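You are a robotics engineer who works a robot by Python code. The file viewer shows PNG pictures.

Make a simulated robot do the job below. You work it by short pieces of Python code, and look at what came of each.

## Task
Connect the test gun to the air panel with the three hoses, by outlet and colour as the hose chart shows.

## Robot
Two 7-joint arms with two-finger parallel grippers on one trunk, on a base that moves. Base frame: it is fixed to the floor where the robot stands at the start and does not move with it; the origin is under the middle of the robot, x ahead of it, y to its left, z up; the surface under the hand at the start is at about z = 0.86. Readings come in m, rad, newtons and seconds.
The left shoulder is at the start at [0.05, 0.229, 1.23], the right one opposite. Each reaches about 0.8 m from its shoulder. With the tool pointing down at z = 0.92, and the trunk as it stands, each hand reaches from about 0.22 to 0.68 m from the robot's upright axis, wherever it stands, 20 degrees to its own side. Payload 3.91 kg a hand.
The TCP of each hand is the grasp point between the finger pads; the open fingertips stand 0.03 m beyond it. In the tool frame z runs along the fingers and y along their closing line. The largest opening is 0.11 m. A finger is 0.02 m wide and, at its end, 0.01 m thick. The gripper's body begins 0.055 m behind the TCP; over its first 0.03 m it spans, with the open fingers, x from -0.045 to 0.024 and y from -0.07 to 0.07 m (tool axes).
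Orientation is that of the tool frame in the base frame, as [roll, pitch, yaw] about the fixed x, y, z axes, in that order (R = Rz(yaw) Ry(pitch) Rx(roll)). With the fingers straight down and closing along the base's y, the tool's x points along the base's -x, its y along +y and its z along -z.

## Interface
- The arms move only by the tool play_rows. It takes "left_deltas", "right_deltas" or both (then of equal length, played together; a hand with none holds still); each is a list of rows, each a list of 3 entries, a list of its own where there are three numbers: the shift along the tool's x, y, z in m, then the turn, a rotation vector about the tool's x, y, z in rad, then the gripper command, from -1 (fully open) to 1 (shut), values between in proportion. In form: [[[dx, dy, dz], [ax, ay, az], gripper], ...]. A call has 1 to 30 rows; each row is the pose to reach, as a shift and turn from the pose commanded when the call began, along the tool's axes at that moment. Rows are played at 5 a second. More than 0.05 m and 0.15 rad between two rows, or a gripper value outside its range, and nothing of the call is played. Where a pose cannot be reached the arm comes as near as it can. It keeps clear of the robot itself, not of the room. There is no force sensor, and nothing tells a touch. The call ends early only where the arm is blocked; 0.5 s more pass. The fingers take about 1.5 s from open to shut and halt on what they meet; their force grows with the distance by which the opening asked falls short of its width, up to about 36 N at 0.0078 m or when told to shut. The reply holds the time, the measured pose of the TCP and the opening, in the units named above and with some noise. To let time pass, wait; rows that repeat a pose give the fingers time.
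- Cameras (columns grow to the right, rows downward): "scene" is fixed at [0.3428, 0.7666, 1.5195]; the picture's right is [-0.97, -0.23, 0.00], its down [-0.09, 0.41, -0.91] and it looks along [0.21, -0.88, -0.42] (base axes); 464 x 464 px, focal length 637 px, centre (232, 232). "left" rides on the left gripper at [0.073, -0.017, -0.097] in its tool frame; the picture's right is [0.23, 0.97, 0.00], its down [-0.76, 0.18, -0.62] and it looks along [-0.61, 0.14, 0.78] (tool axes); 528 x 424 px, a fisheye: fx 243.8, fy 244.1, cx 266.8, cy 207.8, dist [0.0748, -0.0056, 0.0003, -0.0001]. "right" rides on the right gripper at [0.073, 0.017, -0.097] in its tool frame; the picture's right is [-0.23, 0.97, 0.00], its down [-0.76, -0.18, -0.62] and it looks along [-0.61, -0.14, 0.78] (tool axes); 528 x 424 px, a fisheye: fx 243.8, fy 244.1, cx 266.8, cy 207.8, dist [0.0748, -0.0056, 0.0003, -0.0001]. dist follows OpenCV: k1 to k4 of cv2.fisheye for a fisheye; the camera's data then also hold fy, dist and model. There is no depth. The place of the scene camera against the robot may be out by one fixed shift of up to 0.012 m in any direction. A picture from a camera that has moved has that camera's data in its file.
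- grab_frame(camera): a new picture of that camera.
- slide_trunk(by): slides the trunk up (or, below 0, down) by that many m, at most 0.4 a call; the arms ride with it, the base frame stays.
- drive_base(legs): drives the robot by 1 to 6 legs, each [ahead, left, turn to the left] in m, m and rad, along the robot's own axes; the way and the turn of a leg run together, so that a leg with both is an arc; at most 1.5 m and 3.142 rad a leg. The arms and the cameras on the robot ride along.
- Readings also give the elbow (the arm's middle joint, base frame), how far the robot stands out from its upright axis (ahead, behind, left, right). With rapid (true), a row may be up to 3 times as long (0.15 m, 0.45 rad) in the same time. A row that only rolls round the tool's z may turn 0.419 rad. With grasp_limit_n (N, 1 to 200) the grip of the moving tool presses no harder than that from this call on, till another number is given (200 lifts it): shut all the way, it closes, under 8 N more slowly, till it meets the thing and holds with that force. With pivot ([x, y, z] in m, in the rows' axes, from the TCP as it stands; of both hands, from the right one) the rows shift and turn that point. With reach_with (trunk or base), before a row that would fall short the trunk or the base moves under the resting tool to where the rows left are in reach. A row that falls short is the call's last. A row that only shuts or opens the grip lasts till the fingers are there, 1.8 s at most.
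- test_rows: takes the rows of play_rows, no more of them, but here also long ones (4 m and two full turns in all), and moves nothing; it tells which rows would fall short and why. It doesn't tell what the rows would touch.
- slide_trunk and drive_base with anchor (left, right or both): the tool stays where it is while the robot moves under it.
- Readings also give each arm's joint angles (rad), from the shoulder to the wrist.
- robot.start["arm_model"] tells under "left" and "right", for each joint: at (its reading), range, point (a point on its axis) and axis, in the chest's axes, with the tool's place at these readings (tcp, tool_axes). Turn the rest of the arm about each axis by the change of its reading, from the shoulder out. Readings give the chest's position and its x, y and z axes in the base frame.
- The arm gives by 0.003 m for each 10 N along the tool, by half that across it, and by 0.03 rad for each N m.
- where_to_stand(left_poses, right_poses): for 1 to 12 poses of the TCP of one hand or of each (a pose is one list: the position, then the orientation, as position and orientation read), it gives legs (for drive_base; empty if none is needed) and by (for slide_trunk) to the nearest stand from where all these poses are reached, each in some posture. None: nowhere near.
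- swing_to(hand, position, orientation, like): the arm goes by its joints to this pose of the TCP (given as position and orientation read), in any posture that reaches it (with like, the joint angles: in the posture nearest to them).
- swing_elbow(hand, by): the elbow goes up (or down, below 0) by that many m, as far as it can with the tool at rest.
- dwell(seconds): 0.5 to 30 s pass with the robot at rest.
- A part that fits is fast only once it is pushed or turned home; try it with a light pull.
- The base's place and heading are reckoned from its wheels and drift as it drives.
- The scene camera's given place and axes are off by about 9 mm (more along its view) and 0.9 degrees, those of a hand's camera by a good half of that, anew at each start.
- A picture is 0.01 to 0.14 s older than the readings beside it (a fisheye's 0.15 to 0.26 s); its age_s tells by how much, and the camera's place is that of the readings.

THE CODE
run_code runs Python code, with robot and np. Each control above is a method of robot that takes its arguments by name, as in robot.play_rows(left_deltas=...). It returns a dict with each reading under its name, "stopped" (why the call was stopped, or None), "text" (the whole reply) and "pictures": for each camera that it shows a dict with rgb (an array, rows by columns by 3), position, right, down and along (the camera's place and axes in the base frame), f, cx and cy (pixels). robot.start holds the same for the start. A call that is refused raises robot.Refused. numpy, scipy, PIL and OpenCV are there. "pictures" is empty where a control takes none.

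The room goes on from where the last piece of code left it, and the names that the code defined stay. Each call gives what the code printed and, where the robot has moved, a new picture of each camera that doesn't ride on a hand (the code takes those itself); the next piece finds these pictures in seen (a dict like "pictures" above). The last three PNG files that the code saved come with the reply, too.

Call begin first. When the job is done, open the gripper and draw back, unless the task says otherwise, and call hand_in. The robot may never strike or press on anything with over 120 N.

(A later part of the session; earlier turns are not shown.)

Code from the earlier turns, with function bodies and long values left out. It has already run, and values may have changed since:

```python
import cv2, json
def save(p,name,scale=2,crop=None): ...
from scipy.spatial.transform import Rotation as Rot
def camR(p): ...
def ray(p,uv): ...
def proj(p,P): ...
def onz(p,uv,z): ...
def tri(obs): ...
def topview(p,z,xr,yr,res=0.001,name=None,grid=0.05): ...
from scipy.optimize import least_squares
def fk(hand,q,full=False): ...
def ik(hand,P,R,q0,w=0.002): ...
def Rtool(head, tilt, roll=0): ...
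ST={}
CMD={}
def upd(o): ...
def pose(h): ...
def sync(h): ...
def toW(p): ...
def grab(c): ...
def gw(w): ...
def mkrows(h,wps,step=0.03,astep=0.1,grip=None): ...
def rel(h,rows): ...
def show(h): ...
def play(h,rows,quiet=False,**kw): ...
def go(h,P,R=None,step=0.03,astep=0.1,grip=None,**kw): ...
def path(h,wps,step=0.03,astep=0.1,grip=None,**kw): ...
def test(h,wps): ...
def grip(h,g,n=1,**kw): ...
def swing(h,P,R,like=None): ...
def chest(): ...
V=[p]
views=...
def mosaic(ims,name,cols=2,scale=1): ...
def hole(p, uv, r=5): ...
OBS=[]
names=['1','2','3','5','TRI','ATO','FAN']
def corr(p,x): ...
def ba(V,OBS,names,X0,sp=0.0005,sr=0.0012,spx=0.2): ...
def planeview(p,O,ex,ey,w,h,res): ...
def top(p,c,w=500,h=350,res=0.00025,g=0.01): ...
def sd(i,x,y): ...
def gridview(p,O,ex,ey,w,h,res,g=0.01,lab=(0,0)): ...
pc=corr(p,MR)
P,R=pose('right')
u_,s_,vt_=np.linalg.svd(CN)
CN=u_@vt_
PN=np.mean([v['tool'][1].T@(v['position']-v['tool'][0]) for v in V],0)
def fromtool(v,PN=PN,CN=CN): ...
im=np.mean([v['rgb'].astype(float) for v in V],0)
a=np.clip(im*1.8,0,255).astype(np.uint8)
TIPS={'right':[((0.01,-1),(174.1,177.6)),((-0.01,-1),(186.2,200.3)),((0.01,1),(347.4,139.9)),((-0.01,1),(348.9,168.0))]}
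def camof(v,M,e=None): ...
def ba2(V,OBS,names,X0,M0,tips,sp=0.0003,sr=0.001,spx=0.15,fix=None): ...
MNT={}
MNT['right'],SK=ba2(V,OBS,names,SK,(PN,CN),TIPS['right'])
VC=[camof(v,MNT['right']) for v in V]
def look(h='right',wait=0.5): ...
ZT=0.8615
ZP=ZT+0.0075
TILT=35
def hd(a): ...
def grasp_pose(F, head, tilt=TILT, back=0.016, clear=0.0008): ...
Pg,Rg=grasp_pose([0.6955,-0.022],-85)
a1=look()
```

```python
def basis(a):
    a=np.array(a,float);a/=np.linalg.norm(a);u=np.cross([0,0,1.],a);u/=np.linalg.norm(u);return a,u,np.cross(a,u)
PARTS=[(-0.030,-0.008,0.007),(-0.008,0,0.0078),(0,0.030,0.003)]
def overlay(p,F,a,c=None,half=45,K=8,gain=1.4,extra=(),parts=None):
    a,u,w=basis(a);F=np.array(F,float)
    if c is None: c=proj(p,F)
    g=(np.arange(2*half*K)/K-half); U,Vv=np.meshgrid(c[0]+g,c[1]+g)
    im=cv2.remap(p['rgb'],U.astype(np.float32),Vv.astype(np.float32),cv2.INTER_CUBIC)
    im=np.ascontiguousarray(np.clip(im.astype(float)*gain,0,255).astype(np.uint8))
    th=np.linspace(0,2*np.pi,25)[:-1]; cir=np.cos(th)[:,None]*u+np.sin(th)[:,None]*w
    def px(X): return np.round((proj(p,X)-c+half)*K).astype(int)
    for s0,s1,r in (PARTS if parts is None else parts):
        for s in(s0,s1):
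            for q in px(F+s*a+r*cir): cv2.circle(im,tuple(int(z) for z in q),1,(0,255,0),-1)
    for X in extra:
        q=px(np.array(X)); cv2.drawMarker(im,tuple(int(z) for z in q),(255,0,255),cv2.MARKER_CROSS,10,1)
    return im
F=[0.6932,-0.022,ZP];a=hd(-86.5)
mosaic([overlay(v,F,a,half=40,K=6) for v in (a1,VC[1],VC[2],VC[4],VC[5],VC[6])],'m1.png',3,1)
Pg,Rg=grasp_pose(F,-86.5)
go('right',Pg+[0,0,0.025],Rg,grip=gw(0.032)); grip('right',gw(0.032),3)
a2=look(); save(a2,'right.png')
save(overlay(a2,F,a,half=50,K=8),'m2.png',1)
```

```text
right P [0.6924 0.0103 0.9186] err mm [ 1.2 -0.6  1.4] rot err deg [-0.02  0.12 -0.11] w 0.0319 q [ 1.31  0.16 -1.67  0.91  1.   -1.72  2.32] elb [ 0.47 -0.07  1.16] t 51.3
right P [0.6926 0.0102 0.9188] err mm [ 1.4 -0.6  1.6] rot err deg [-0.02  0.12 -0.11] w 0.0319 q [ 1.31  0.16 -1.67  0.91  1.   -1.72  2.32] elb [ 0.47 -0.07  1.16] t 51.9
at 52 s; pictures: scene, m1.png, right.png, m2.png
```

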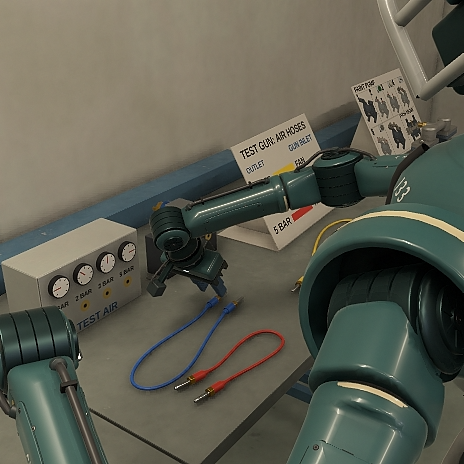

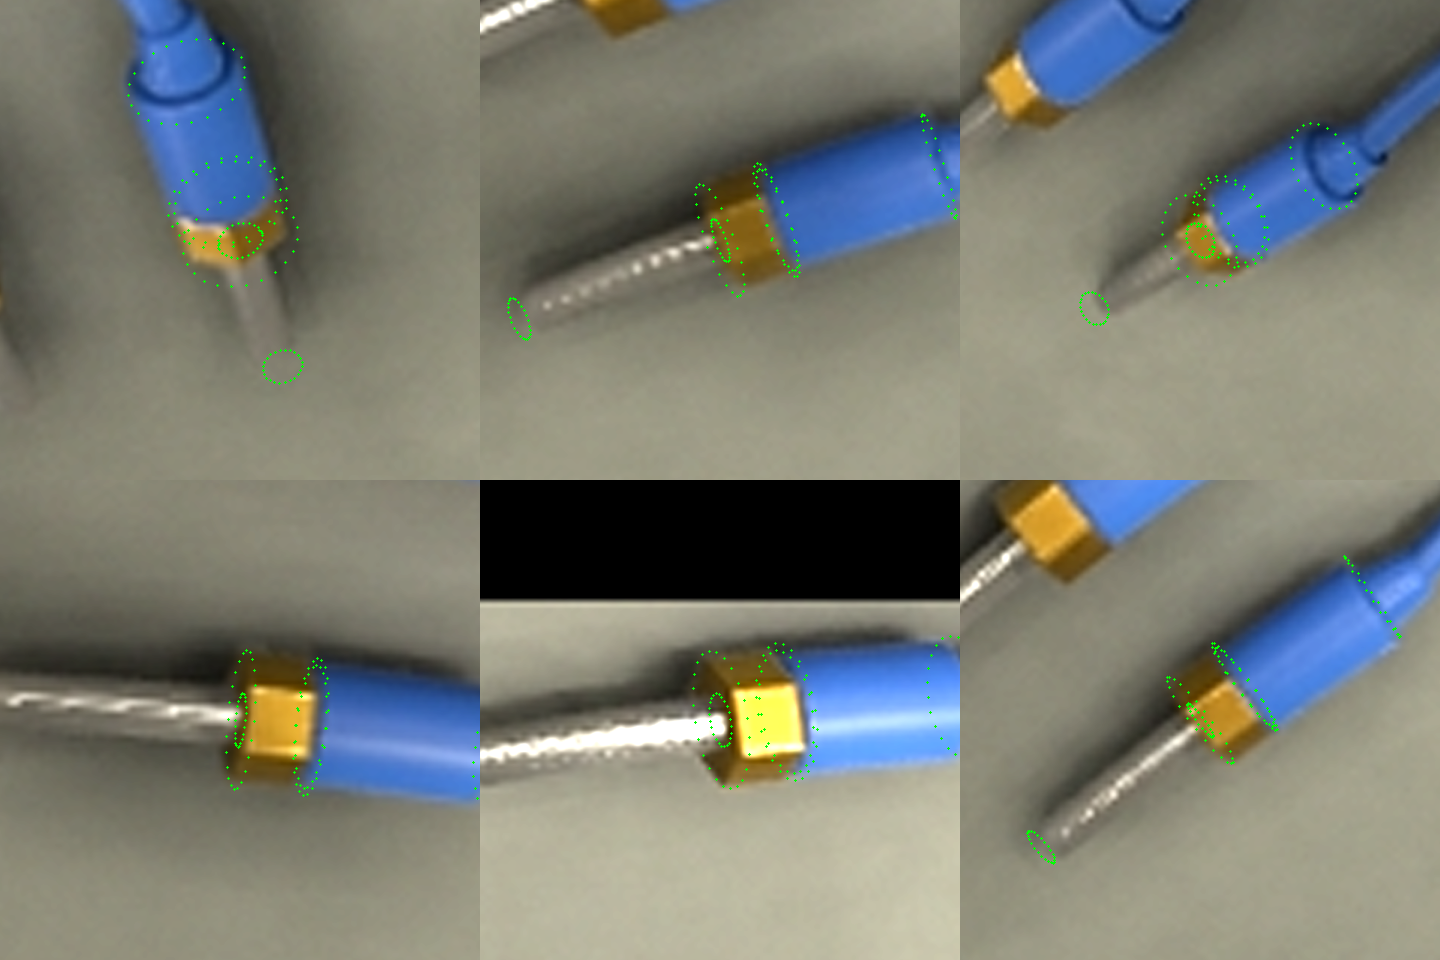

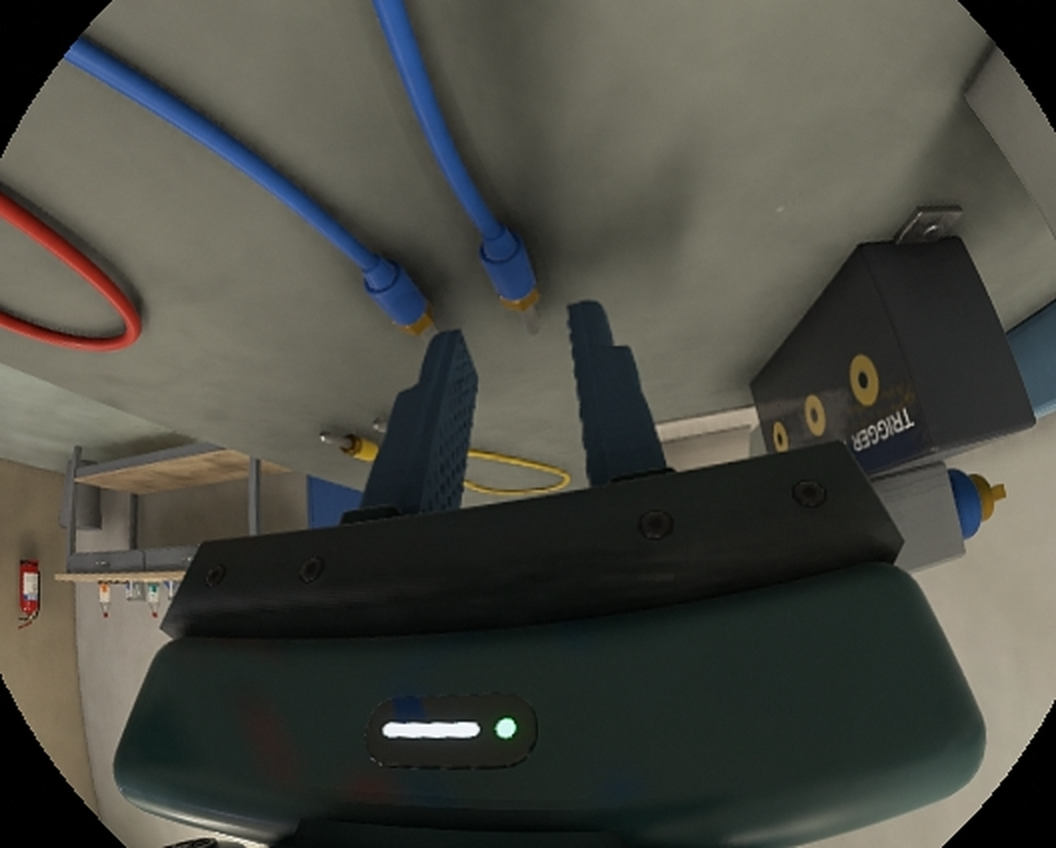

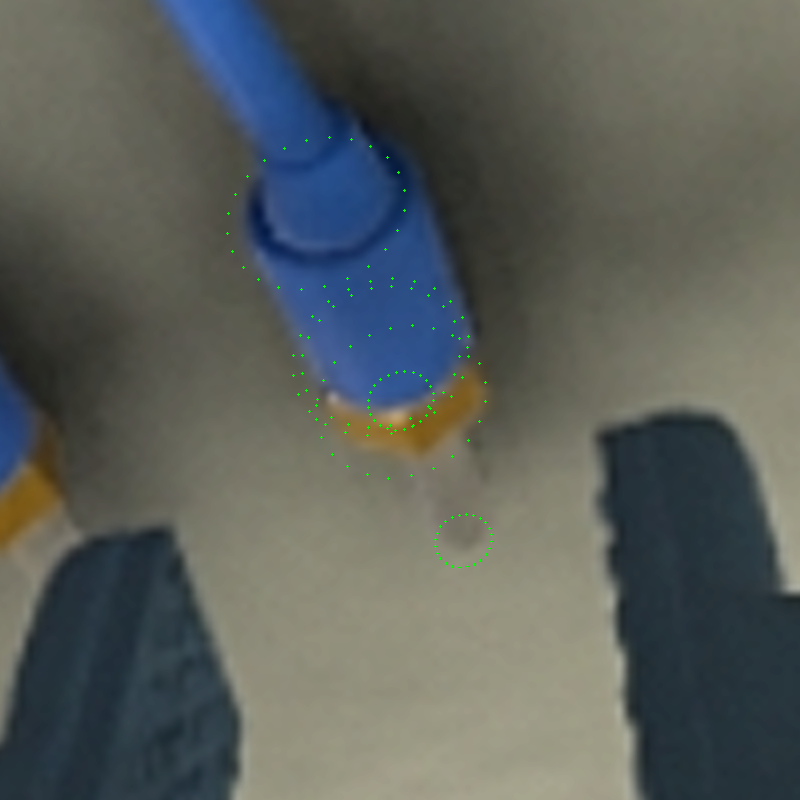

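```python
def speck(p,uv,r=3):
    a=cv2.GaussianBlur(p['rgb'].astype(np.float32).sum(2),(0,0),0.7); b=cv2.medianBlur(a,5); d=a-cv2.GaussianBlur(a,(0,0),3)
    u,v=int(round(uv[0])),int(round(uv[1])); sub=d[v-r:v+r+1,u-r:u+r+1]; iy,ix=np.unravel_index(sub.argmax(),sub.shape)
    u+=ix-r;v+=iy-r; sub=np.maximum(d[v-2:v+3,u-2:u+3]-0.3*d[v,u],0); g=np.arange(-2,3)
    return np.array([u+(sub.sum(0)*g).sum()/sub.sum(),v+(sub.sum(1)*g).sum()/sub.sum()]),d[v,u]
V2=V+[a1,a2]
X=onz(a2,[390,104.5],ZT); print(X)
OB2=list(OBS)
for i,v in enumerate(VC+[a1,a2]):
    uv=proj(v,X); u2,s_=speck(v,uv); print(i,uv,u2,s_)
    if s_>8: OB2.append((i,'sp',u2))
for i,k,uv in[(8,'TRI',(411,148.5)),(9,'TRI',(432,190)),(9,'ATO',(407,207.5))]:
    h=hole(V2[i],uv); print(k,h,proj(V2[i],SK[k])); OB2.append((i,k,h))
M2,SK2=ba2(V2,OB2,names+['sp'],dict(SK,sp=X),(PN,CN),TIPS['right'])
```

```text
[ 0.78869436 -0.00266452  0.8615    ]
0 [300.65831797 116.7310803 ] [299.49122051 116.03810086] 19.53128
1 [262.43357394 123.50795109] [261.71013207 122.25747974] 28.446472
2 [151.25561023 153.39444549] [151.16975933 152.64865289] 18.057312
3 [215.46484287 159.6084351 ] [215.27755029 158.17932651] 27.03363
4 [261.09309278 128.99740178] [259.45305653 127.12906278] 21.409546
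5 [379.57011336 103.74621648] [378.02656086 102.64638417] 30.219452
6 [213.73574526 106.88349962] [212.6277581  107.25958498] 26.768372
7 [313.2474705  137.34893834] [312.34618125 136.27946112] 26.028473
8 [369.31685746  66.6372598 ] [366.12098778  65.42438327] 39.539032
9 [390.  104.5] [389.56393279 104.2382609 ] 38.730865
TRI [410.59870519 148.35030825] [412.77697406 148.44670903]
TRI [431.05422826 189.68513724] [430.88616865 187.95410216]
ATO [406.64816912 207.0938509 ] [406.61869742 205.70896028]
mount [ 1.25  2.71 -6.36] [-0.05  0.15  0.26] finger [-0.27  0.39 -0.29] sd [0.34 0.3  0.4 ] [0.07 0.09 0.06] px rms 0.05912903381629004 tips [ 0.  -0.1 -0.1  0.3 -0.2 -0.  -0.1 -0.2]
1 [0.8331 0.252  0.9087] [0.96 0.6  0.68]
2 [0.8328 0.1966 0.9089] [0.65 0.37 0.55]
3 [0.8329 0.1415 0.909 ] [0.55 0.34 0.51]
5 [0.8329 0.0864 0.909 ] [0.38 0.31 0.45]
TRI [ 0.833  -0.0612  0.9092] [0.31 0.29 0.4 ]
ATO [ 0.8331 -0.1161  0.9093] [0.41 0.32 0.42]
FAN [ 0.8329 -0.1709  0.9095] [0.66 0.42 0.48]
sp [ 0.7887 -0.0037  0.8593] [0.22 0.26 0.41]
view rms [0.4  0.32 0.42 0.61 0.82 0.68]
at 52 s; pictures: none, as the robot has not moved
```

```python
MNT['right']=M2; SK=SK2
ZT=0.8594; ZP=ZT+0.0072
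VC=[camof(v,MNT['right']) for v in V2]
PARTS=[(-0.030,-0.008,0.007),(-0.008,0,0.0078),(0,0.028,0.003)]
F=[0.6938,-0.0218,ZP];a=hd(-86)
mosaic([overlay(v,F,a,half=40,K=6) for v in (VC[8],VC[9],VC[1],VC[2],VC[4],VC[6])],'m1.png',3,1)
```

```text
at 52 s; pictures: m1.png
```

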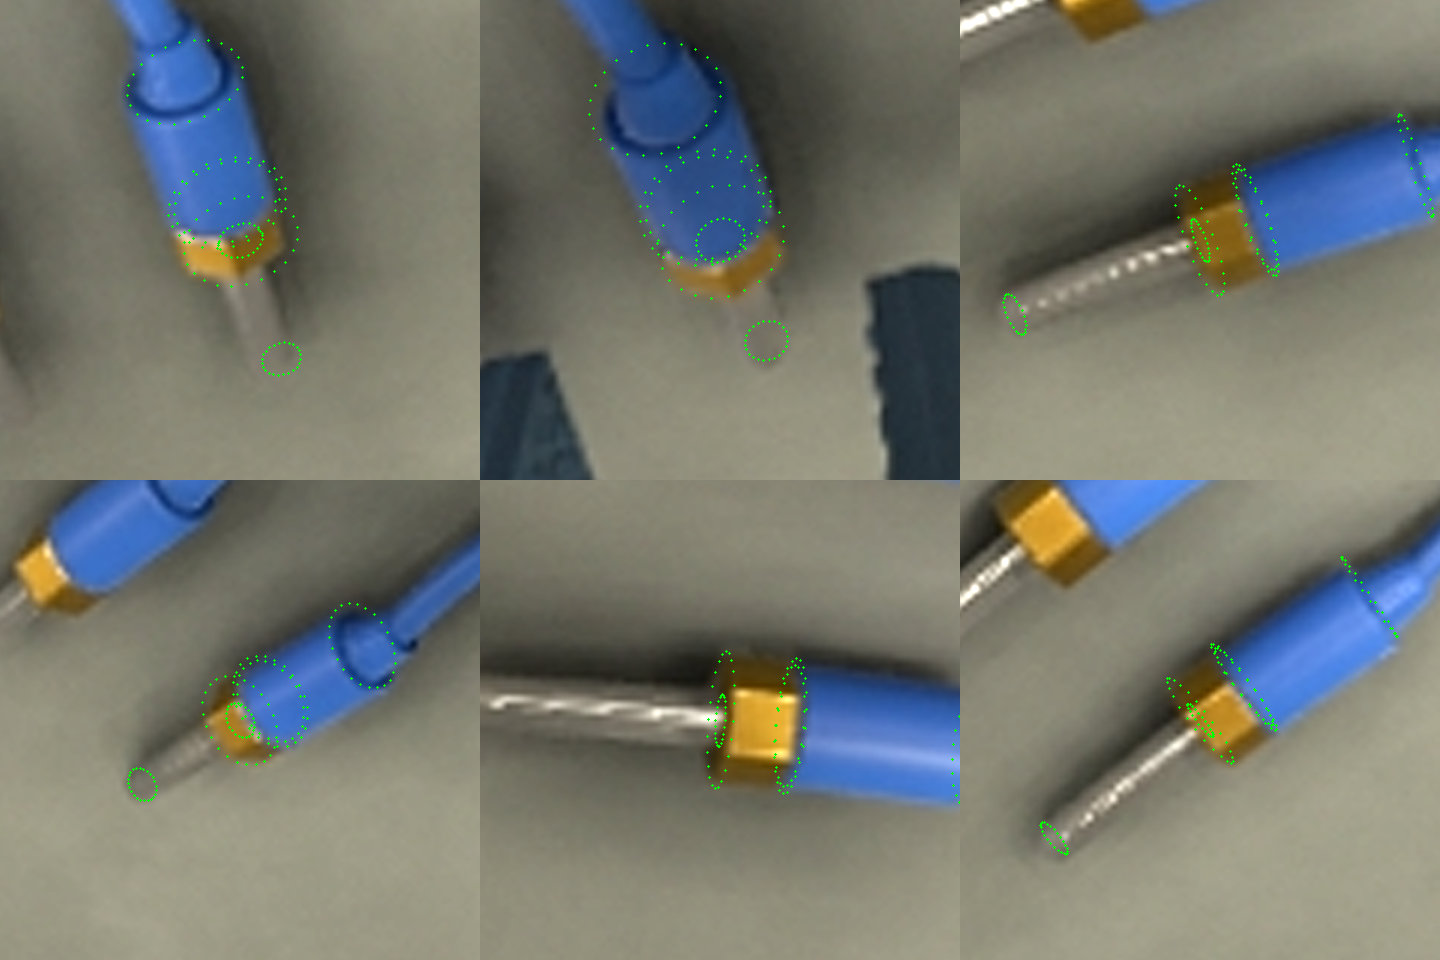

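```python
def err(h,P,R):
    Pm,Rm=pose(h); return np.array(P)-Pm, Rot.from_matrix(R@Rm.T).as_rotvec()
def fine(h,P,R,n=3,tol=0.0004,gain=0.8,maxc=0.003):
    for i in range(n):
        upd(robot.dwell(seconds=0.5)); e,r=err(h,P,R)
        if np.linalg.norm(e)<tol and np.linalg.norm(r)<0.004: break
        Pc,Rc=CMD[h]; go(h,Pc+np.clip(gain*e,-maxc,maxc),Rot.from_rotvec(gain*r).as_matrix()@Rc,quiet=True)
    else: upd(robot.dwell(seconds=0.5))
    e,r=err(h,P,R); print('fine: target-measured mm',np.round(e*1000,1),'deg',np.round(np.degrees(r),2),'cmd-measured',np.round((CMD[h][0]-pose(h)[0])*1000,1))
def shift(h,d,step=0.01,**kw): return go(h,CMD[h][0]+np.array(d),CMD[h][1],step=step,**kw)
Pg,Rg=grasp_pose(F,-86)
go('right',Pg+[0,0,0.005],Rg,step=0.008); fine('right',Pg+[0,0,0.005],Rg)
shift('right',[0,0,-0.005],step=0.003); fine('right',Pg,Rg,n=1)
a3=look(); save(overlay(a3,F,a,half=50,K=8),'m2.png',1)
```

```text
right P [0.6921 0.0121 0.8962] err mm [0.6 1.  1.1] rot err deg [ 0.09  0.18 -0.19] w 0.0319 q [ 1.27  0.13 -1.68  0.86  0.98 -1.68  2.31] elb [ 0.46 -0.06  1.14] t 53.5
fine: target-measured mm [1.9 0.1 0.2] deg [ 0.24 -0.01  0.37] cmd-measured [ 1.1 -0.2  0. ]
right P [0.6901 0.0102 0.8901] err mm [-0.6 -0.4  0.2] rot err deg [-0.29  0.02 -0.24] w 0.0318 q [ 1.26  0.13 -1.68  0.84  0.97 -1.67  2.31] elb [ 0.46 -0.06  1.14] t 57.7
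fine: target-measured mm [1.4 0.8 0. ] deg [-0.16 -0.04 -0.08] cmd-measured [ 1.7  1.  -0.2]
at 59 s; pictures: scene, m2.png
```

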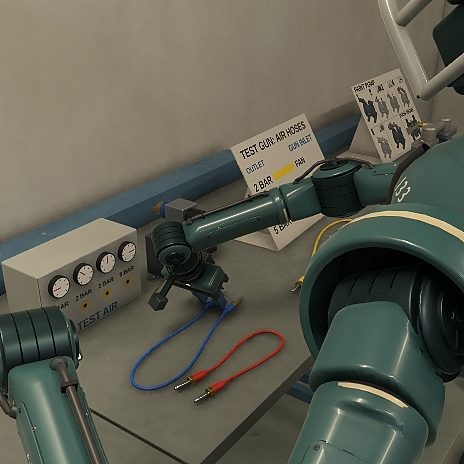

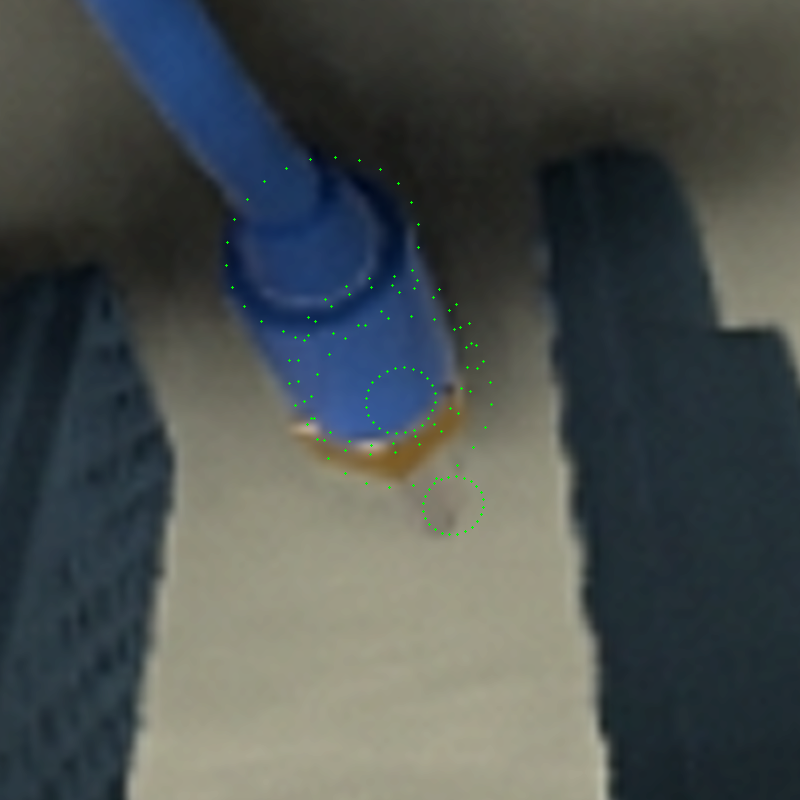

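```python
cm=[(np.array(P,float),R) for P,R in views]
Pq,Rq=grasp_pose([0.6955,-0.022],-85); cm.append((Pq+[0,0,0.07+0.8615-ZT],Rq))
Pq,Rq=grasp_pose([0.6932,-0.022],-86.5); cm.append((Pq+[0,0,0.025+0.8615-ZT],Rq))
OB3=[(i-1,k,uv) for i,k,uv in OB2 if i>0]
Vr=V2[1:]; Vc=[dict(v,tool=c) for v,c in zip(Vr,cm)]
def avg(a,b,w=0.5): return (a[0]*(1-w)+b[0]*w, a[1]@Rot.from_rotvec(w*Rot.from_matrix(a[1].T@b[1]).as_rotvec()).as_matrix())
Va=[dict(v,tool=avg(v['tool'],c)) for v,c in zip(Vr,cm)]
import io,contextlib
for nm,VV in(('read',Vr),('cmd',Vc),('avg',Va)):
    for sp,sr in((1e-6,1e-6),(0.0005,0.0015)):
        b=io.StringIO()
        with contextlib.redirect_stdout(b): ba2(VV,OB3,names+['sp'],SK,(PN,CN),TIPS['right'],sp=sp,sr=sr)
        L=b.getvalue().splitlines(); print(nm,L[0][:150],L[-1],L[4],L[-2])
for i in range(4):
    upd(robot.dwell(seconds=0.5)); show('right')
```

```text
read mount [-0.53  2.91 -7.3 ] [ 0.17 -0.06  0.21] finger [-2.67 -0.32 -0.45] sd [0.18 0.17 0.17] [0.03 0.04 0.02] px rms 0.45123574681058526 tips [-0.1 -0 view rms [0. 0. 0. 0. 0. 0.] 5 [0.8339 0.0858 0.9094] [0.2  0.13 0.2 ] sp [ 0.7885 -0.0043  0.8606] [0.09 0.1  0.2 ]
read mount [ 1.24  2.82 -6.07] [-0.07  0.1   0.26] finger [-0.1   0.36 -0.29] sd [0.43 0.41 0.53] [0.1  0.13 0.08] px rms 0.04163273047163384 tips [ 0.1 -0 view rms [0.46 0.32 0.48 0.7  0.76 0.55] 5 [0.8328 0.0863 0.909 ] [0.54 0.42 0.56] sp [ 0.7886 -0.0038  0.8594] [0.35 0.36 0.52]
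cmd mount [ 0.47  1.97 -8.19] [0.04 0.25 0.16] finger [-2.85 -0.05 -0.37] sd [0.18 0.17 0.17] [0.03 0.04 0.02] px rms 0.2821840840690084 tips [ 0.4 -0.6   view rms [0. 0. 0. 0. 0. 0.] 5 [0.832  0.0864 0.9103] [0.2  0.13 0.2 ] sp [ 0.7885 -0.0038  0.8604] [0.09 0.1  0.2 ]
cmd mount [ 1.19  3.36 -6.32] [-0.09 -0.06  0.15] finger [-0.32  0.41 -0.29] sd [0.43 0.41 0.54] [0.1  0.13 0.08] px rms 0.04672252933318804 tips [ 0.  -0 view rms [0.13 0.39 0.35 0.55 0.24 0.71] 5 [0.8328 0.0862 0.9085] [0.54 0.42 0.56] sp [ 0.7884 -0.0039  0.8593] [0.35 0.36 0.52]
avg mount [-0.05  2.46 -7.74] [0.11 0.09 0.18] finger [-2.77 -0.19 -0.42] sd [0.18 0.17 0.17] [0.03 0.04 0.02] px rms 0.2264210596762422 tips [ 0.2 -0.5 - view rms [0. 0. 0. 0. 0. 0.] 5 [0.8329 0.0861 0.9099] [0.2  0.13 0.2 ] sp [ 0.7885 -0.004   0.8605] [0.09 0.1  0.2 ]
avg mount [ 1.22  3.09 -6.19] [-0.08  0.02  0.21] finger [-0.21  0.39 -0.29] sd [0.43 0.41 0.53] [0.1  0.13 0.08] px rms 0.04124397098212846 tips [ 0.  -0 view rms [0.23 0.27 0.23 0.48 0.4  0.47] 5 [0.8328 0.0862 0.9087] [0.54 0.42 0.56] sp [ 0.7885 -0.0038  0.8593] [0.35 0.36 0.52]
right P [0.6902 0.0103 0.8901] err mm [-1.6 -0.9  0.2] rot err deg [-0.19  0.05 -0.07] w 0.0321 q [ 1.26  0.13 -1.67  0.85  0.97 -1.67  2.31] elb [ 0.46 -0.06  1.14] t 60.0
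right P [0.6902 0.0103 0.8901] err mm [-1.6 -0.9  0.2] rot err deg [-0.19  0.05 -0.07] w 0.0321 q [ 1.26  0.13 -1.67  0.85  0.97 -1.67  2.31] elb [ 0.46 -0.06  1.14] t 60.5
right P [0.6902 0.0103 0.8901] err mm [-1.6 -0.9  0.2] rot err deg [-0.19  0.05 -0.07] w 0.0321 q [ 1.26  0.13 -1.67  0.85  0.97 -1.67  2.31] elb [ 0.46 -0.06  1.14] t 61.0
right P [0.6902 0.0103 0.8901] err mm [-1.6 -0.9  0.2] rot err deg [-0.19  0.05 -0.07] w 0.0321 q [ 1.26  0.13 -1.67  0.85  0.97 -1.66  2.31] elb [ 0.46 -0.06  1.14] t 61.5
at 62 s; pictures: scene
```

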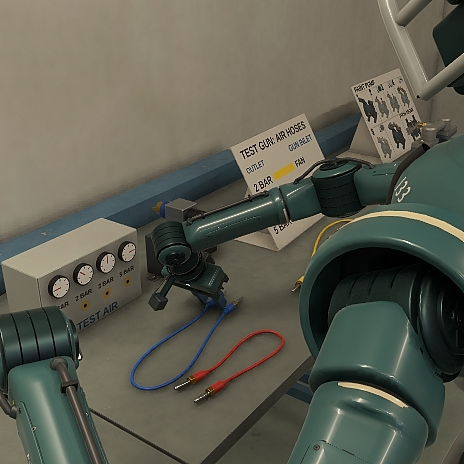

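```python
def look(h='right',wait=0.5,w=0.55):
    if wait: upd(robot.dwell(seconds=wait))
    v=grab(h); v['read']=v['tool']; v['cmd']=CMD[h]; v['tool']=avg(v['tool'],CMD[h],w)
    return camof(v,MNT[h]) if h in MNT else v
grip('right',gw(0.018),2,quiet=True); grip('right',1.0,3)
a4=look()
shift('right',[0,0,0.045])
a5=look(); save(a5,'right.png')
# nominal plug in the tool frame
def nominal(tilt=TILT,back=0.016,clear=0.0008):
    P,R=grasp_pose([0,0],0,tilt,back,clear); return R.T@(np.array([0,0,ZP])-P), R.T@np.array([1.,0,0])
Ft,at=nominal(); print(Ft,at)
def ovt(v,Ft,at,**kw):
    P,R=v['tool']; return overlay(v,P+R@Ft,R@at,**kw)
mosaic([ovt(a4,Ft,at,half=40,K=9),ovt(a5,Ft,at,half=40,K=9)],'m1.png',2,1)
```

```text
right P [0.6925 0.0121 0.8903] err mm [0.7 0.9 0.4] rot err deg [-0.35 -0.02  0.03] w 0.0124 q [ 1.26  0.12 -1.68  0.84  0.97 -1.66  2.3 ] elb [ 0.46 -0.06  1.14] t 63.3
right P [0.6929 0.0106 0.9356] err mm [ 1.  -0.7  0.7] rot err deg [-0.19  0.1  -0.16] w 0.0124 q [ 1.32  0.18 -1.63  0.96  0.98 -1.76  2.31] elb [ 0.47 -0.07  1.16] t 65.3
[-0.01348742  0.          0.03813311] [-0.81915204  0.          0.57357644]
at 66 s; pictures: scene, right.png, m1.png
```

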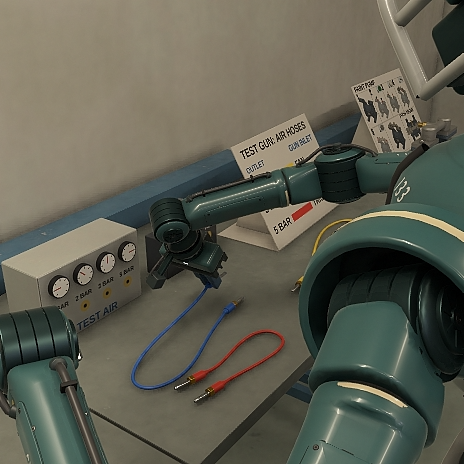

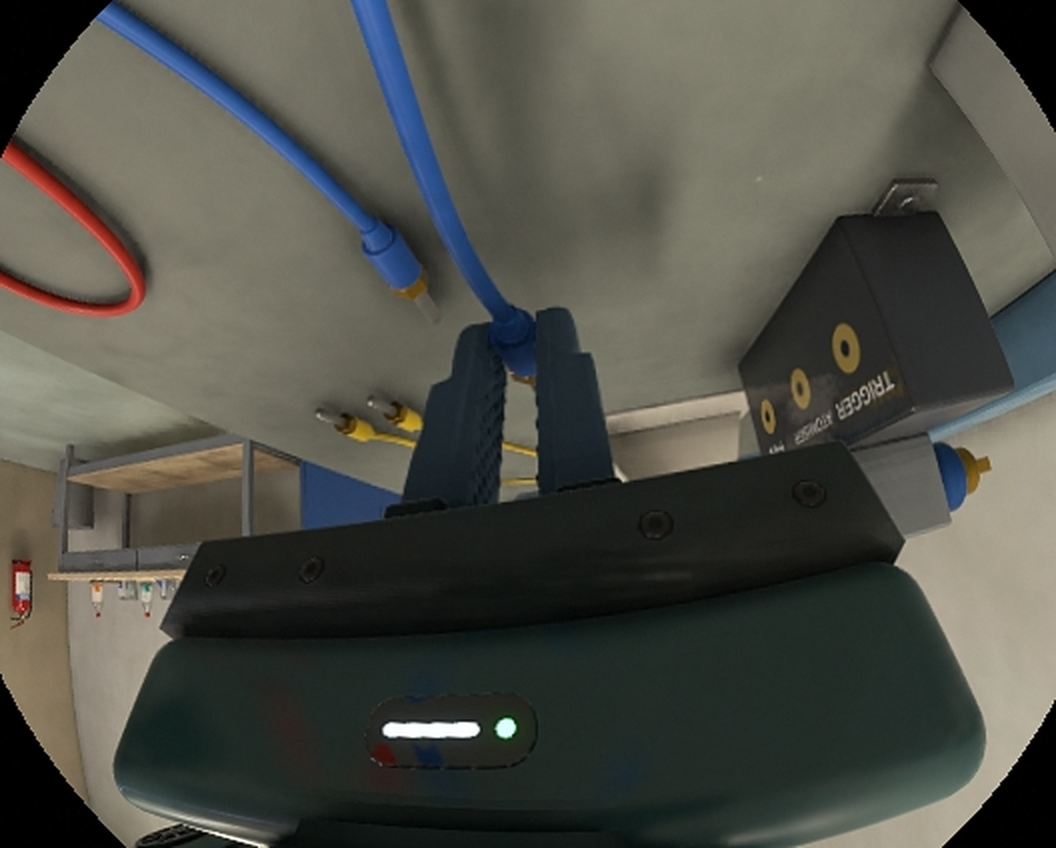

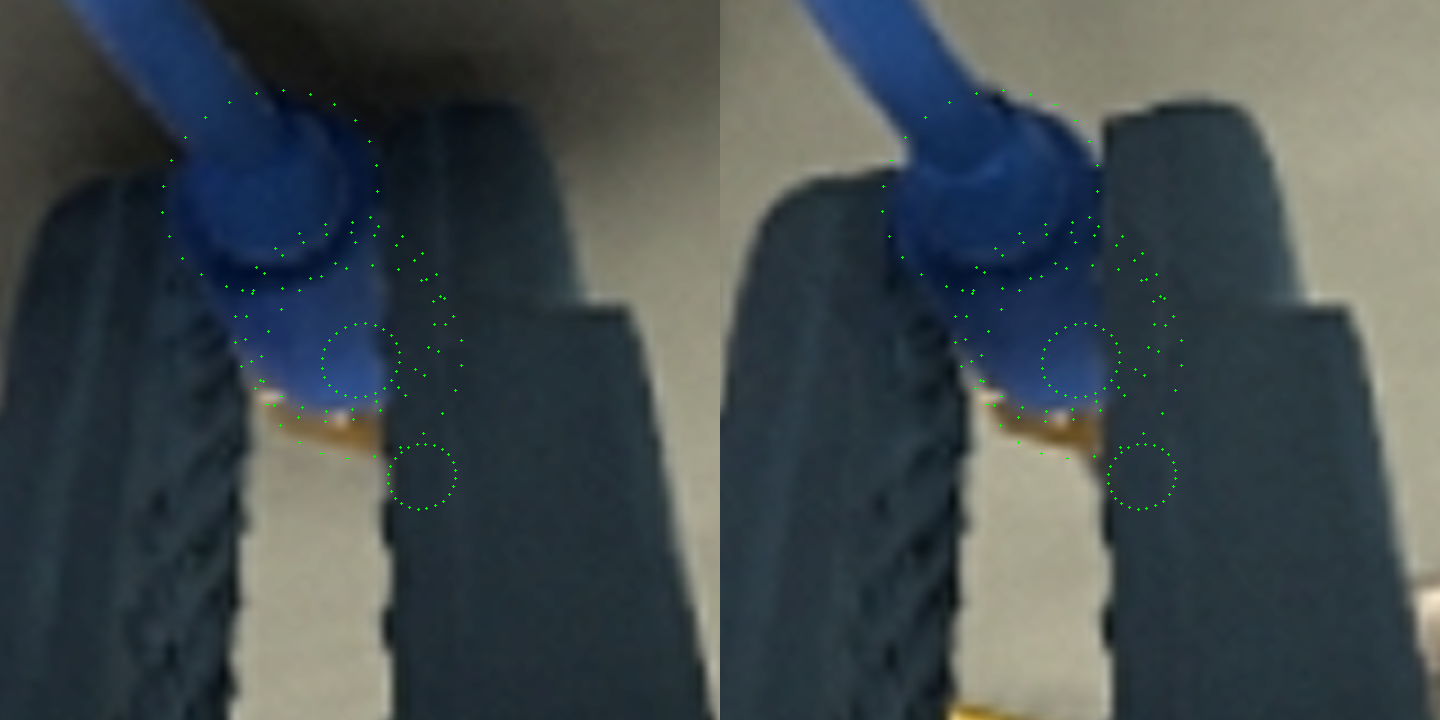

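```python
def ins_pose(S,gap,tilt=TILT,head=0,Ft_=None):
    # gap: distance of the hex front from the socket face
    R=Rtool(head,tilt); f=Ft if Ft_ is None else Ft_
    return np.array(S)-gap*hd(head)-R@f,R
P1,R1_=ins_pose(SK['3'],0.07); print(P1)
test('right',[(P1,R1_),ins_pose(SK['3'],-0.005)])
path('right',[([0.71,0.04,0.97],Rtool(-55,35)),([0.73,0.10,0.96],Rtool(-20,35)),(P1,R1_)],step=0.015,astep=0.07)
b1=look(); save(b1,'right.png')
P,R=b1['tool']
save(ovt(b1,Ft,at,half=50,K=9,extra=[SK['3'],SK['5'],SK['2']]),'m1.png',1)
```

```text
[0.72993533 0.14145905 0.93254699]
every row is in reach
right P [0.7294 0.1423 0.9329] err mm [-0.6  0.8  0.4] rot err deg [0.03 0.05 0.12] w 0.0124 q [ 1.4   0.26 -1.8   1.3   0.85 -1.04  1.33] elb [ 0.47 -0.1   1.18] t 70.6
at 71 s; pictures: scene, right.png, m1.png
```

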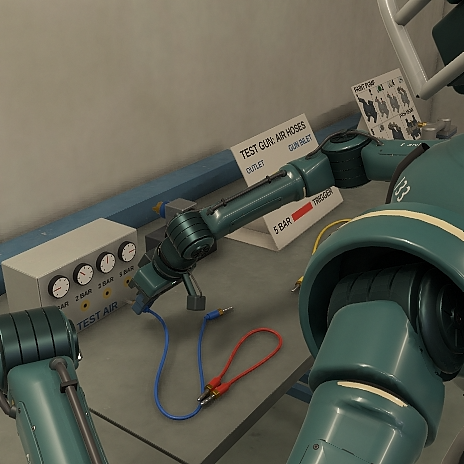

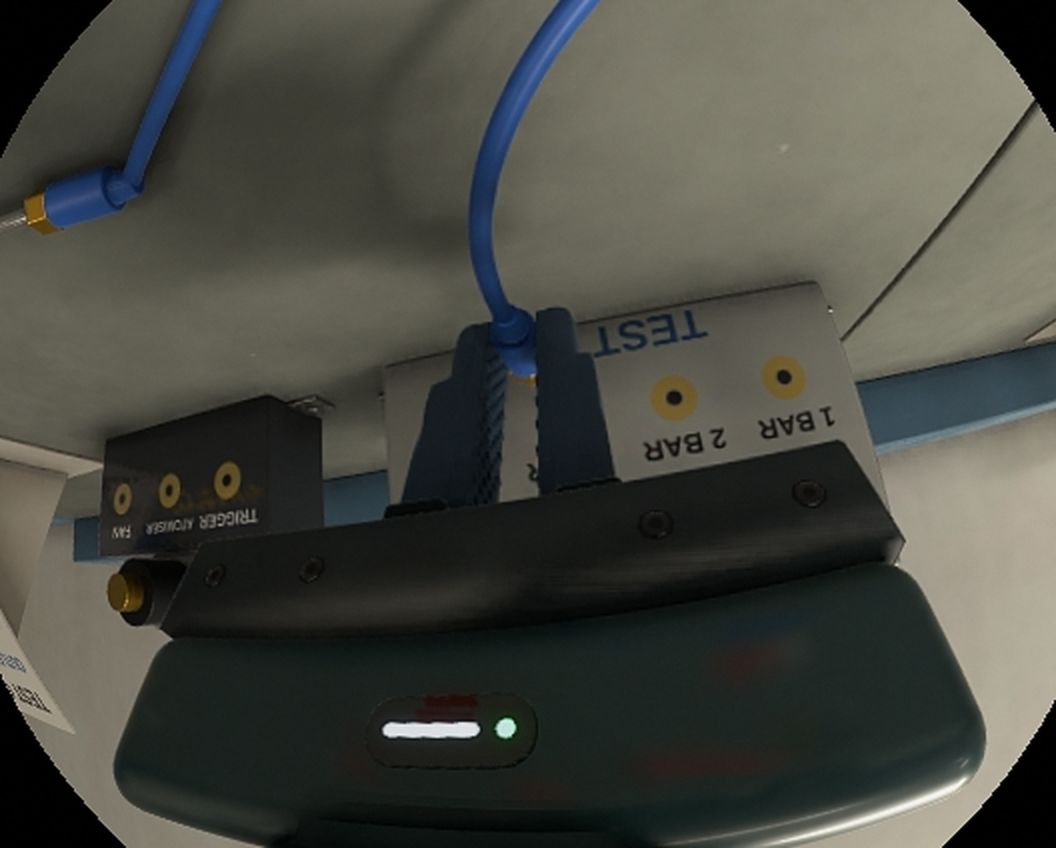

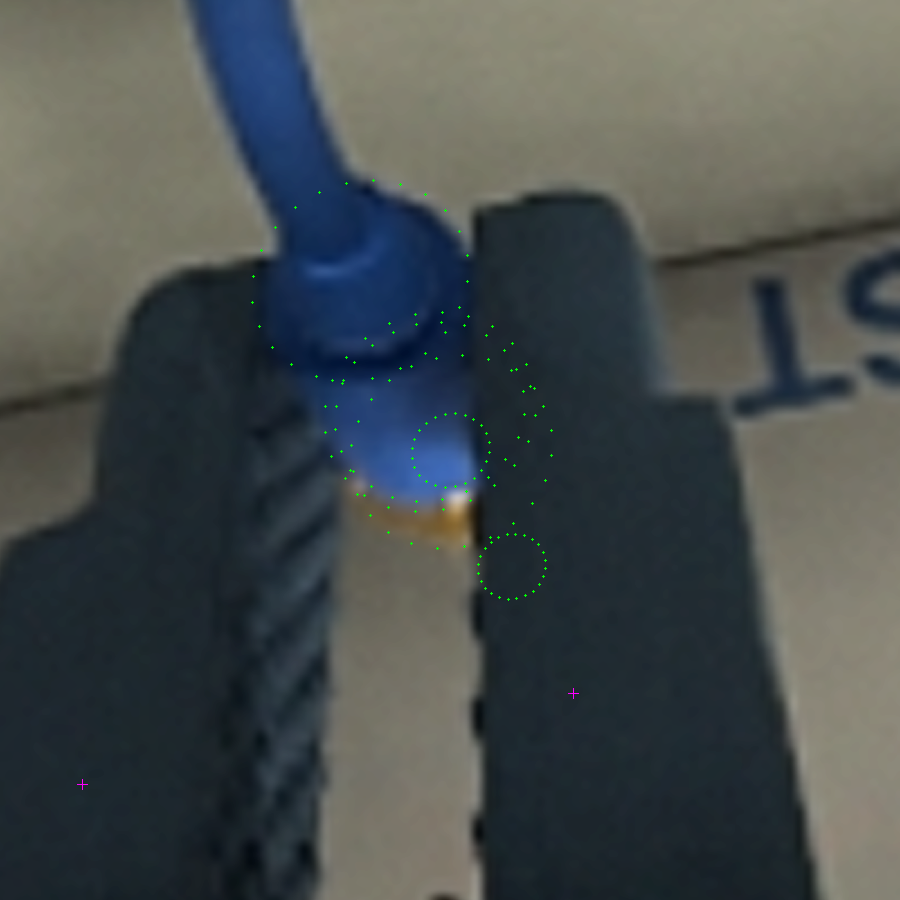

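```python
def locate(v,keys,h='right',pts=None,r=5,verbose=True):
    pts=SK if pts is None else pts
    obs=[]
    for k in keys:
        uv=proj(v,pts[k]); hh=hole(v,uv,r); obs.append((k,hh))
    def f(e):
        c=camof(v,MNT[h],e); return np.r_[np.ravel([(proj(c,pts[k])-uv)/0.15 for k,uv in obs]),e[:3]/0.001,e[3:]/0.003]
    o=least_squares(f,np.zeros(6),x_scale=0.001)
    P,R=v['tool']; T=(P+o.x[:3],Rot.from_rotvec(o.x[3:]).as_matrix()@R)
    if verbose: print('locate corr mm',np.round(o.x[:3]*1000,2),'deg',np.round(np.degrees(o.x[3:]),2),'res',np.round(o.fun[:-6]*0.15,2))
    return camof(dict(v,tool=T),MNT[h])
c1=locate(b1,['1','2','TRI','ATO','FAN']); P,R=c1['tool']; print(P+R@Ft-SK['3'],R@at)
sc=grab('scene'); save(sc,'scene.png',4,(100,270,330,450))
PLo=np.array([0.745,0.285,0.935]);RLo=Rtool(-75,45)
q,e,m=ik('left',PLo-chest(),RLo,np.array(ST['left_joint angles']));print(np.round(q,2),e,m,fk('left',q,True)[2]+chest())
test('left',[([0.66,0.42,1.02],Rtool(-55,45)),(PLo,RLo)])
```

```text
locate corr mm [-0.72 -0.67 -0.15] deg [-0.1   0.02 -0.  ] res [ 0.07 -0.06 -0.08  0.05  0.02  0.01  0.03 -0.06 -0.04  0.05]
[-0.07101871 -0.00021136 -0.00014927] [ 0.9999993   0.00095813 -0.00069285]
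[-1.15  2.57  0.63  1.59  2.86 -0.36 -1.3 ] 0.12117227091940413 2.220446049250313e-16 [[0.16881563 0.35278474 1.238     ]
 [0.16881563 0.41718474 1.238     ]
 [0.24006965 0.46786715 1.26977181]
 [0.41877572 0.57609551 1.33175288]
 [0.49257322 0.53810678 1.27946898]
 [0.61633315 0.4348612  1.15450818]
 [0.63204965 0.40243611 1.11295575]]
every row is in reach
at 71 s; pictures: scene, scene.png
```

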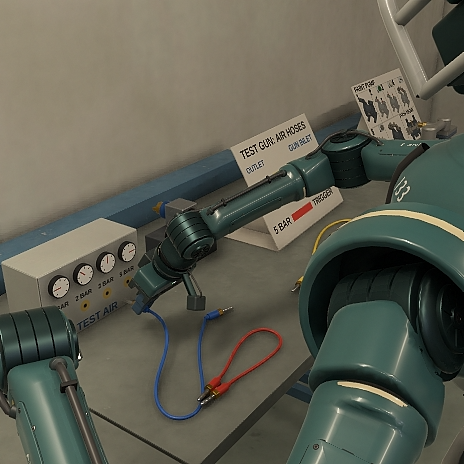

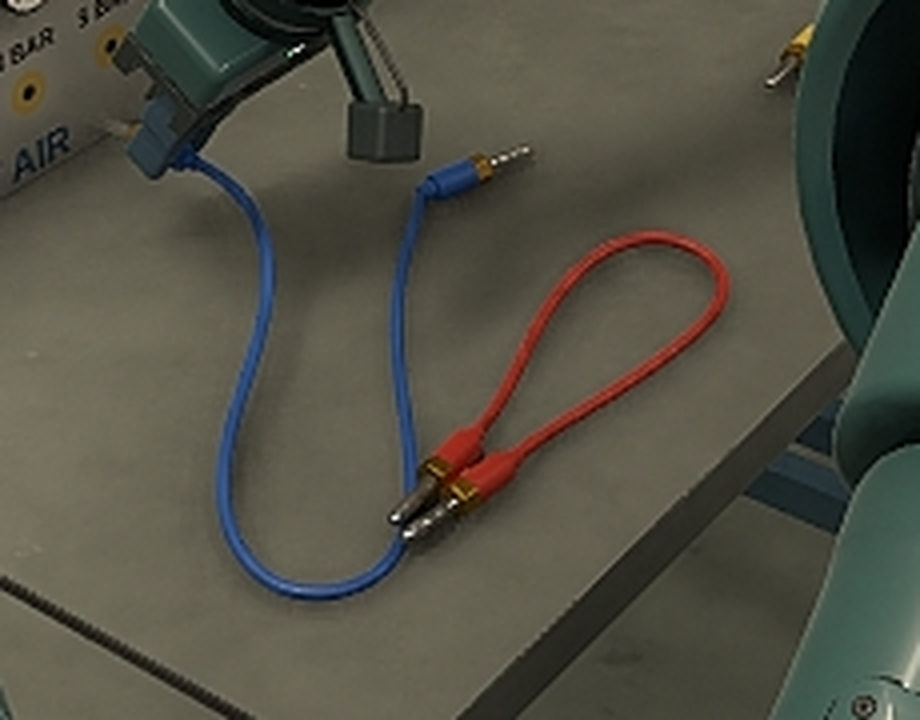

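```python
PLo=np.array([0.735,0.29,0.935]);RLo=Rtool(-72,45)
path('left',[([0.66,0.42,1.02],Rtool(-55,45)),(PLo,RLo)],step=0.025)
go('right',*ins_pose(SK['3'],0.036),step=0.01)
b2=look(); c2=locate(b2,['1','2','TRI','ATO']); P,R=c2['tool']; print(P+R@Ft-SK['3'],R@at)
l2=look('left'); save(l2,'left.png'); save(b2,'right.png')
save(overlay(l2,P+R@Ft,R@at,c=proj(l2,SK['3']-[0.025,0,0]),half=45,K=10,extra=[SK['3'],SK['2'],SK['5']]),'m1.png',1)
```

```text
left P [0.7362 0.2897 0.9353] err mm [ 1.2 -0.3  0.3] rot err deg [ 0.16  0.33 -0.12] w 0.1099 q [ 0.89  0.35 -0.7   1.03  1.37 -1.18 -1.  ] elb [0.41 0.51 1.06] t 75.2
right P [0.7641 0.1405 0.9315] err mm [ 0.2 -0.9 -1. ] rot err deg [-0.03 -0.01  0.03] w 0.0124 q [ 1.38  0.19 -1.76  1.1   0.92 -0.98  1.2 ] elb [ 0.47 -0.08  1.17] t 76.5
locate corr mm [-0.87  0.32  0.31] deg [-0.04 -0.    0.06] res [ 0.05  0.01 -0.04 -0.01 -0.02 -0.02  0.01  0.04]
[-0.03682493 -0.00007184  0.00006617] [0.99999868 0.00162347 0.0000709 ]
at 77 s; pictures: scene, left.png, right.png, m1.png
```

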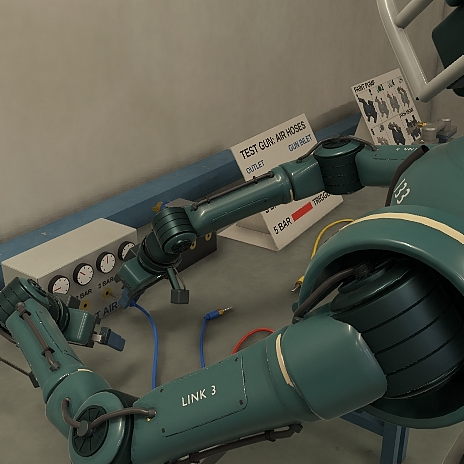

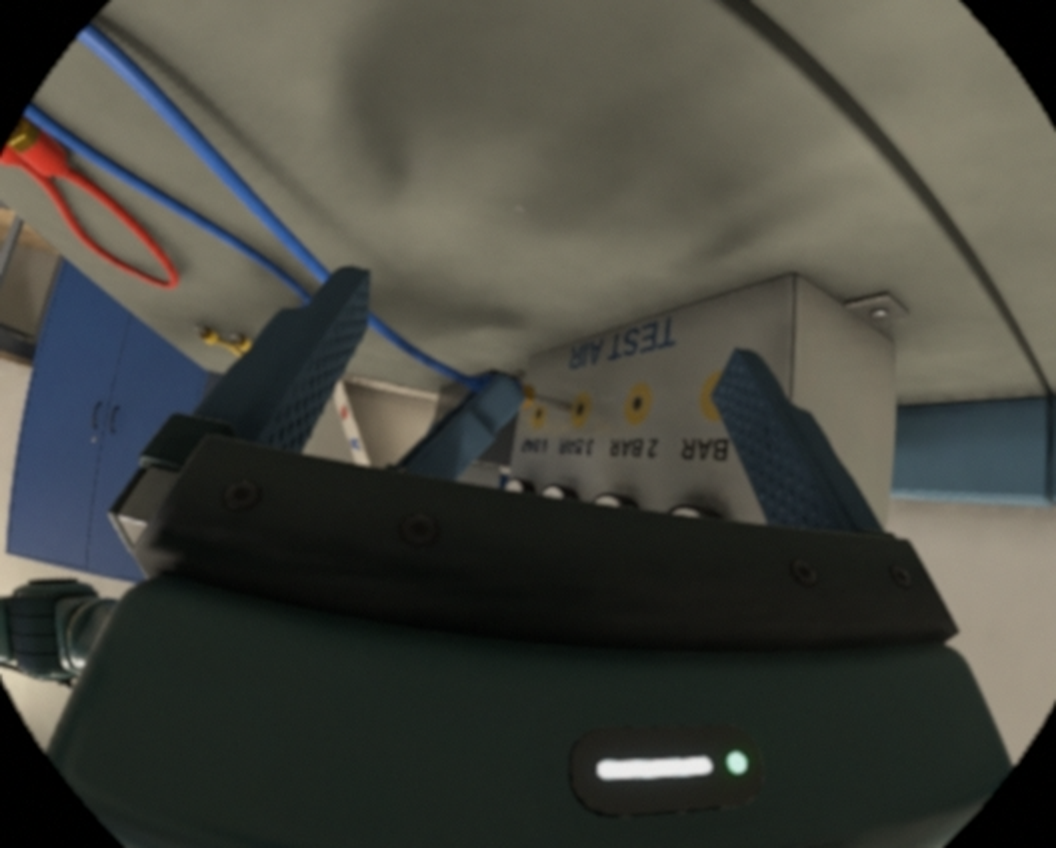

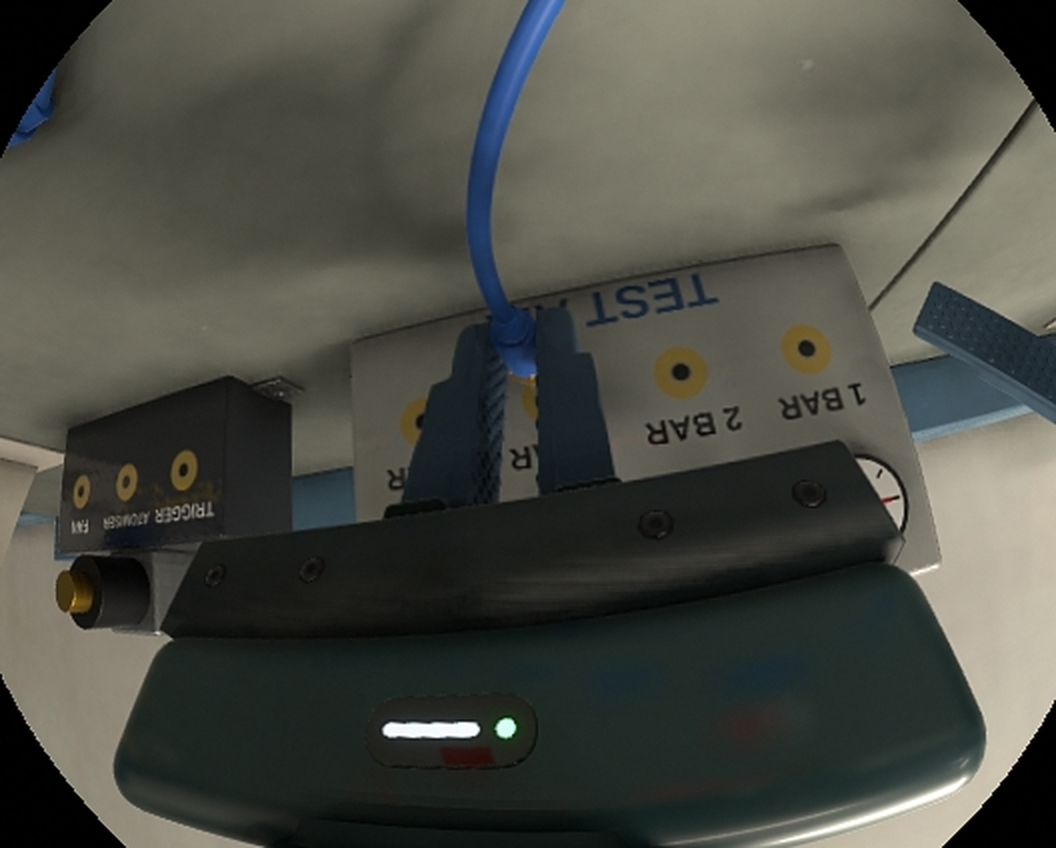

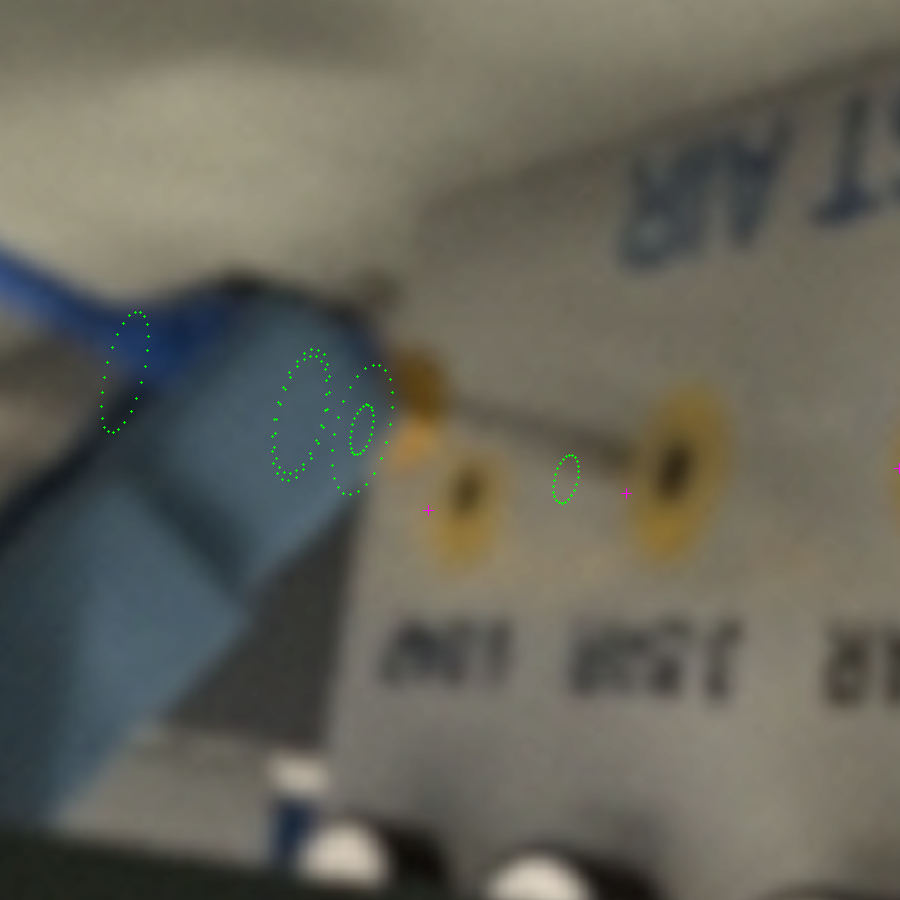

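```python
def status(S,keys,Ft_=None,verbose=False):
    f=Ft if Ft_ is None else Ft_
    b=look(); c=locate(b,keys,verbose=verbose); P,R=c['tool']; Pc,Rc=CMD['right']; Pr,Rr=b['read']
    print('cmd',np.round((Pc+Rc@f-S)*1000,1),'seen',np.round((P+R@f-S)*1000,1),'read',np.round((Pr+Rr@f-S)*1000,1),'rot',np.round(np.degrees(Rot.from_matrix(R@Rc.T).as_rotvec()),2),'w',ST['right_gripper_width'])
    return c
ims=[];ims2=[]
cl=proj(l2,SK['3']-[0.02,0,0])
for g in (0.024,0.014,0.006):
    go('right',*ins_pose(SK['3'],g),step=0.003,quiet=True)
    c=status(SK['3'],['1','2','TRI'])
    l=look('left',0); ims.append(overlay(l,SK['3'],[1,0,0],c=cl,half=35,K=7,parts=[])); ims2.append(ovt(c,Ft,at,half=35,K=7))
    P,R=c['tool']
    if (CMD['right'][0]-P)[0]>0.004: break
mosaic(ims+ims2,'m1.png',len(ims),1)
```

```text
cmd [-24.   0.   0.] seen [-24.4   0.7  -0.1] read [-22.    0.2  -0.7] rot [-0.01  0.03  0.21] w 0.0124
cmd [-14.   0.   0.] seen [-16.8   0.8  -0.1] read [-15.7   0.8  -0.3] rot [0.04 0.1  0.2 ] w 0.0124
cmd [-6.  0.  0.] seen [-12.1   0.9   0. ] read [-12.2   1.2  -0.8] rot [-0.08  0.31  0.04] w 0.0123
at 82 s; pictures: scene, m1.png
```

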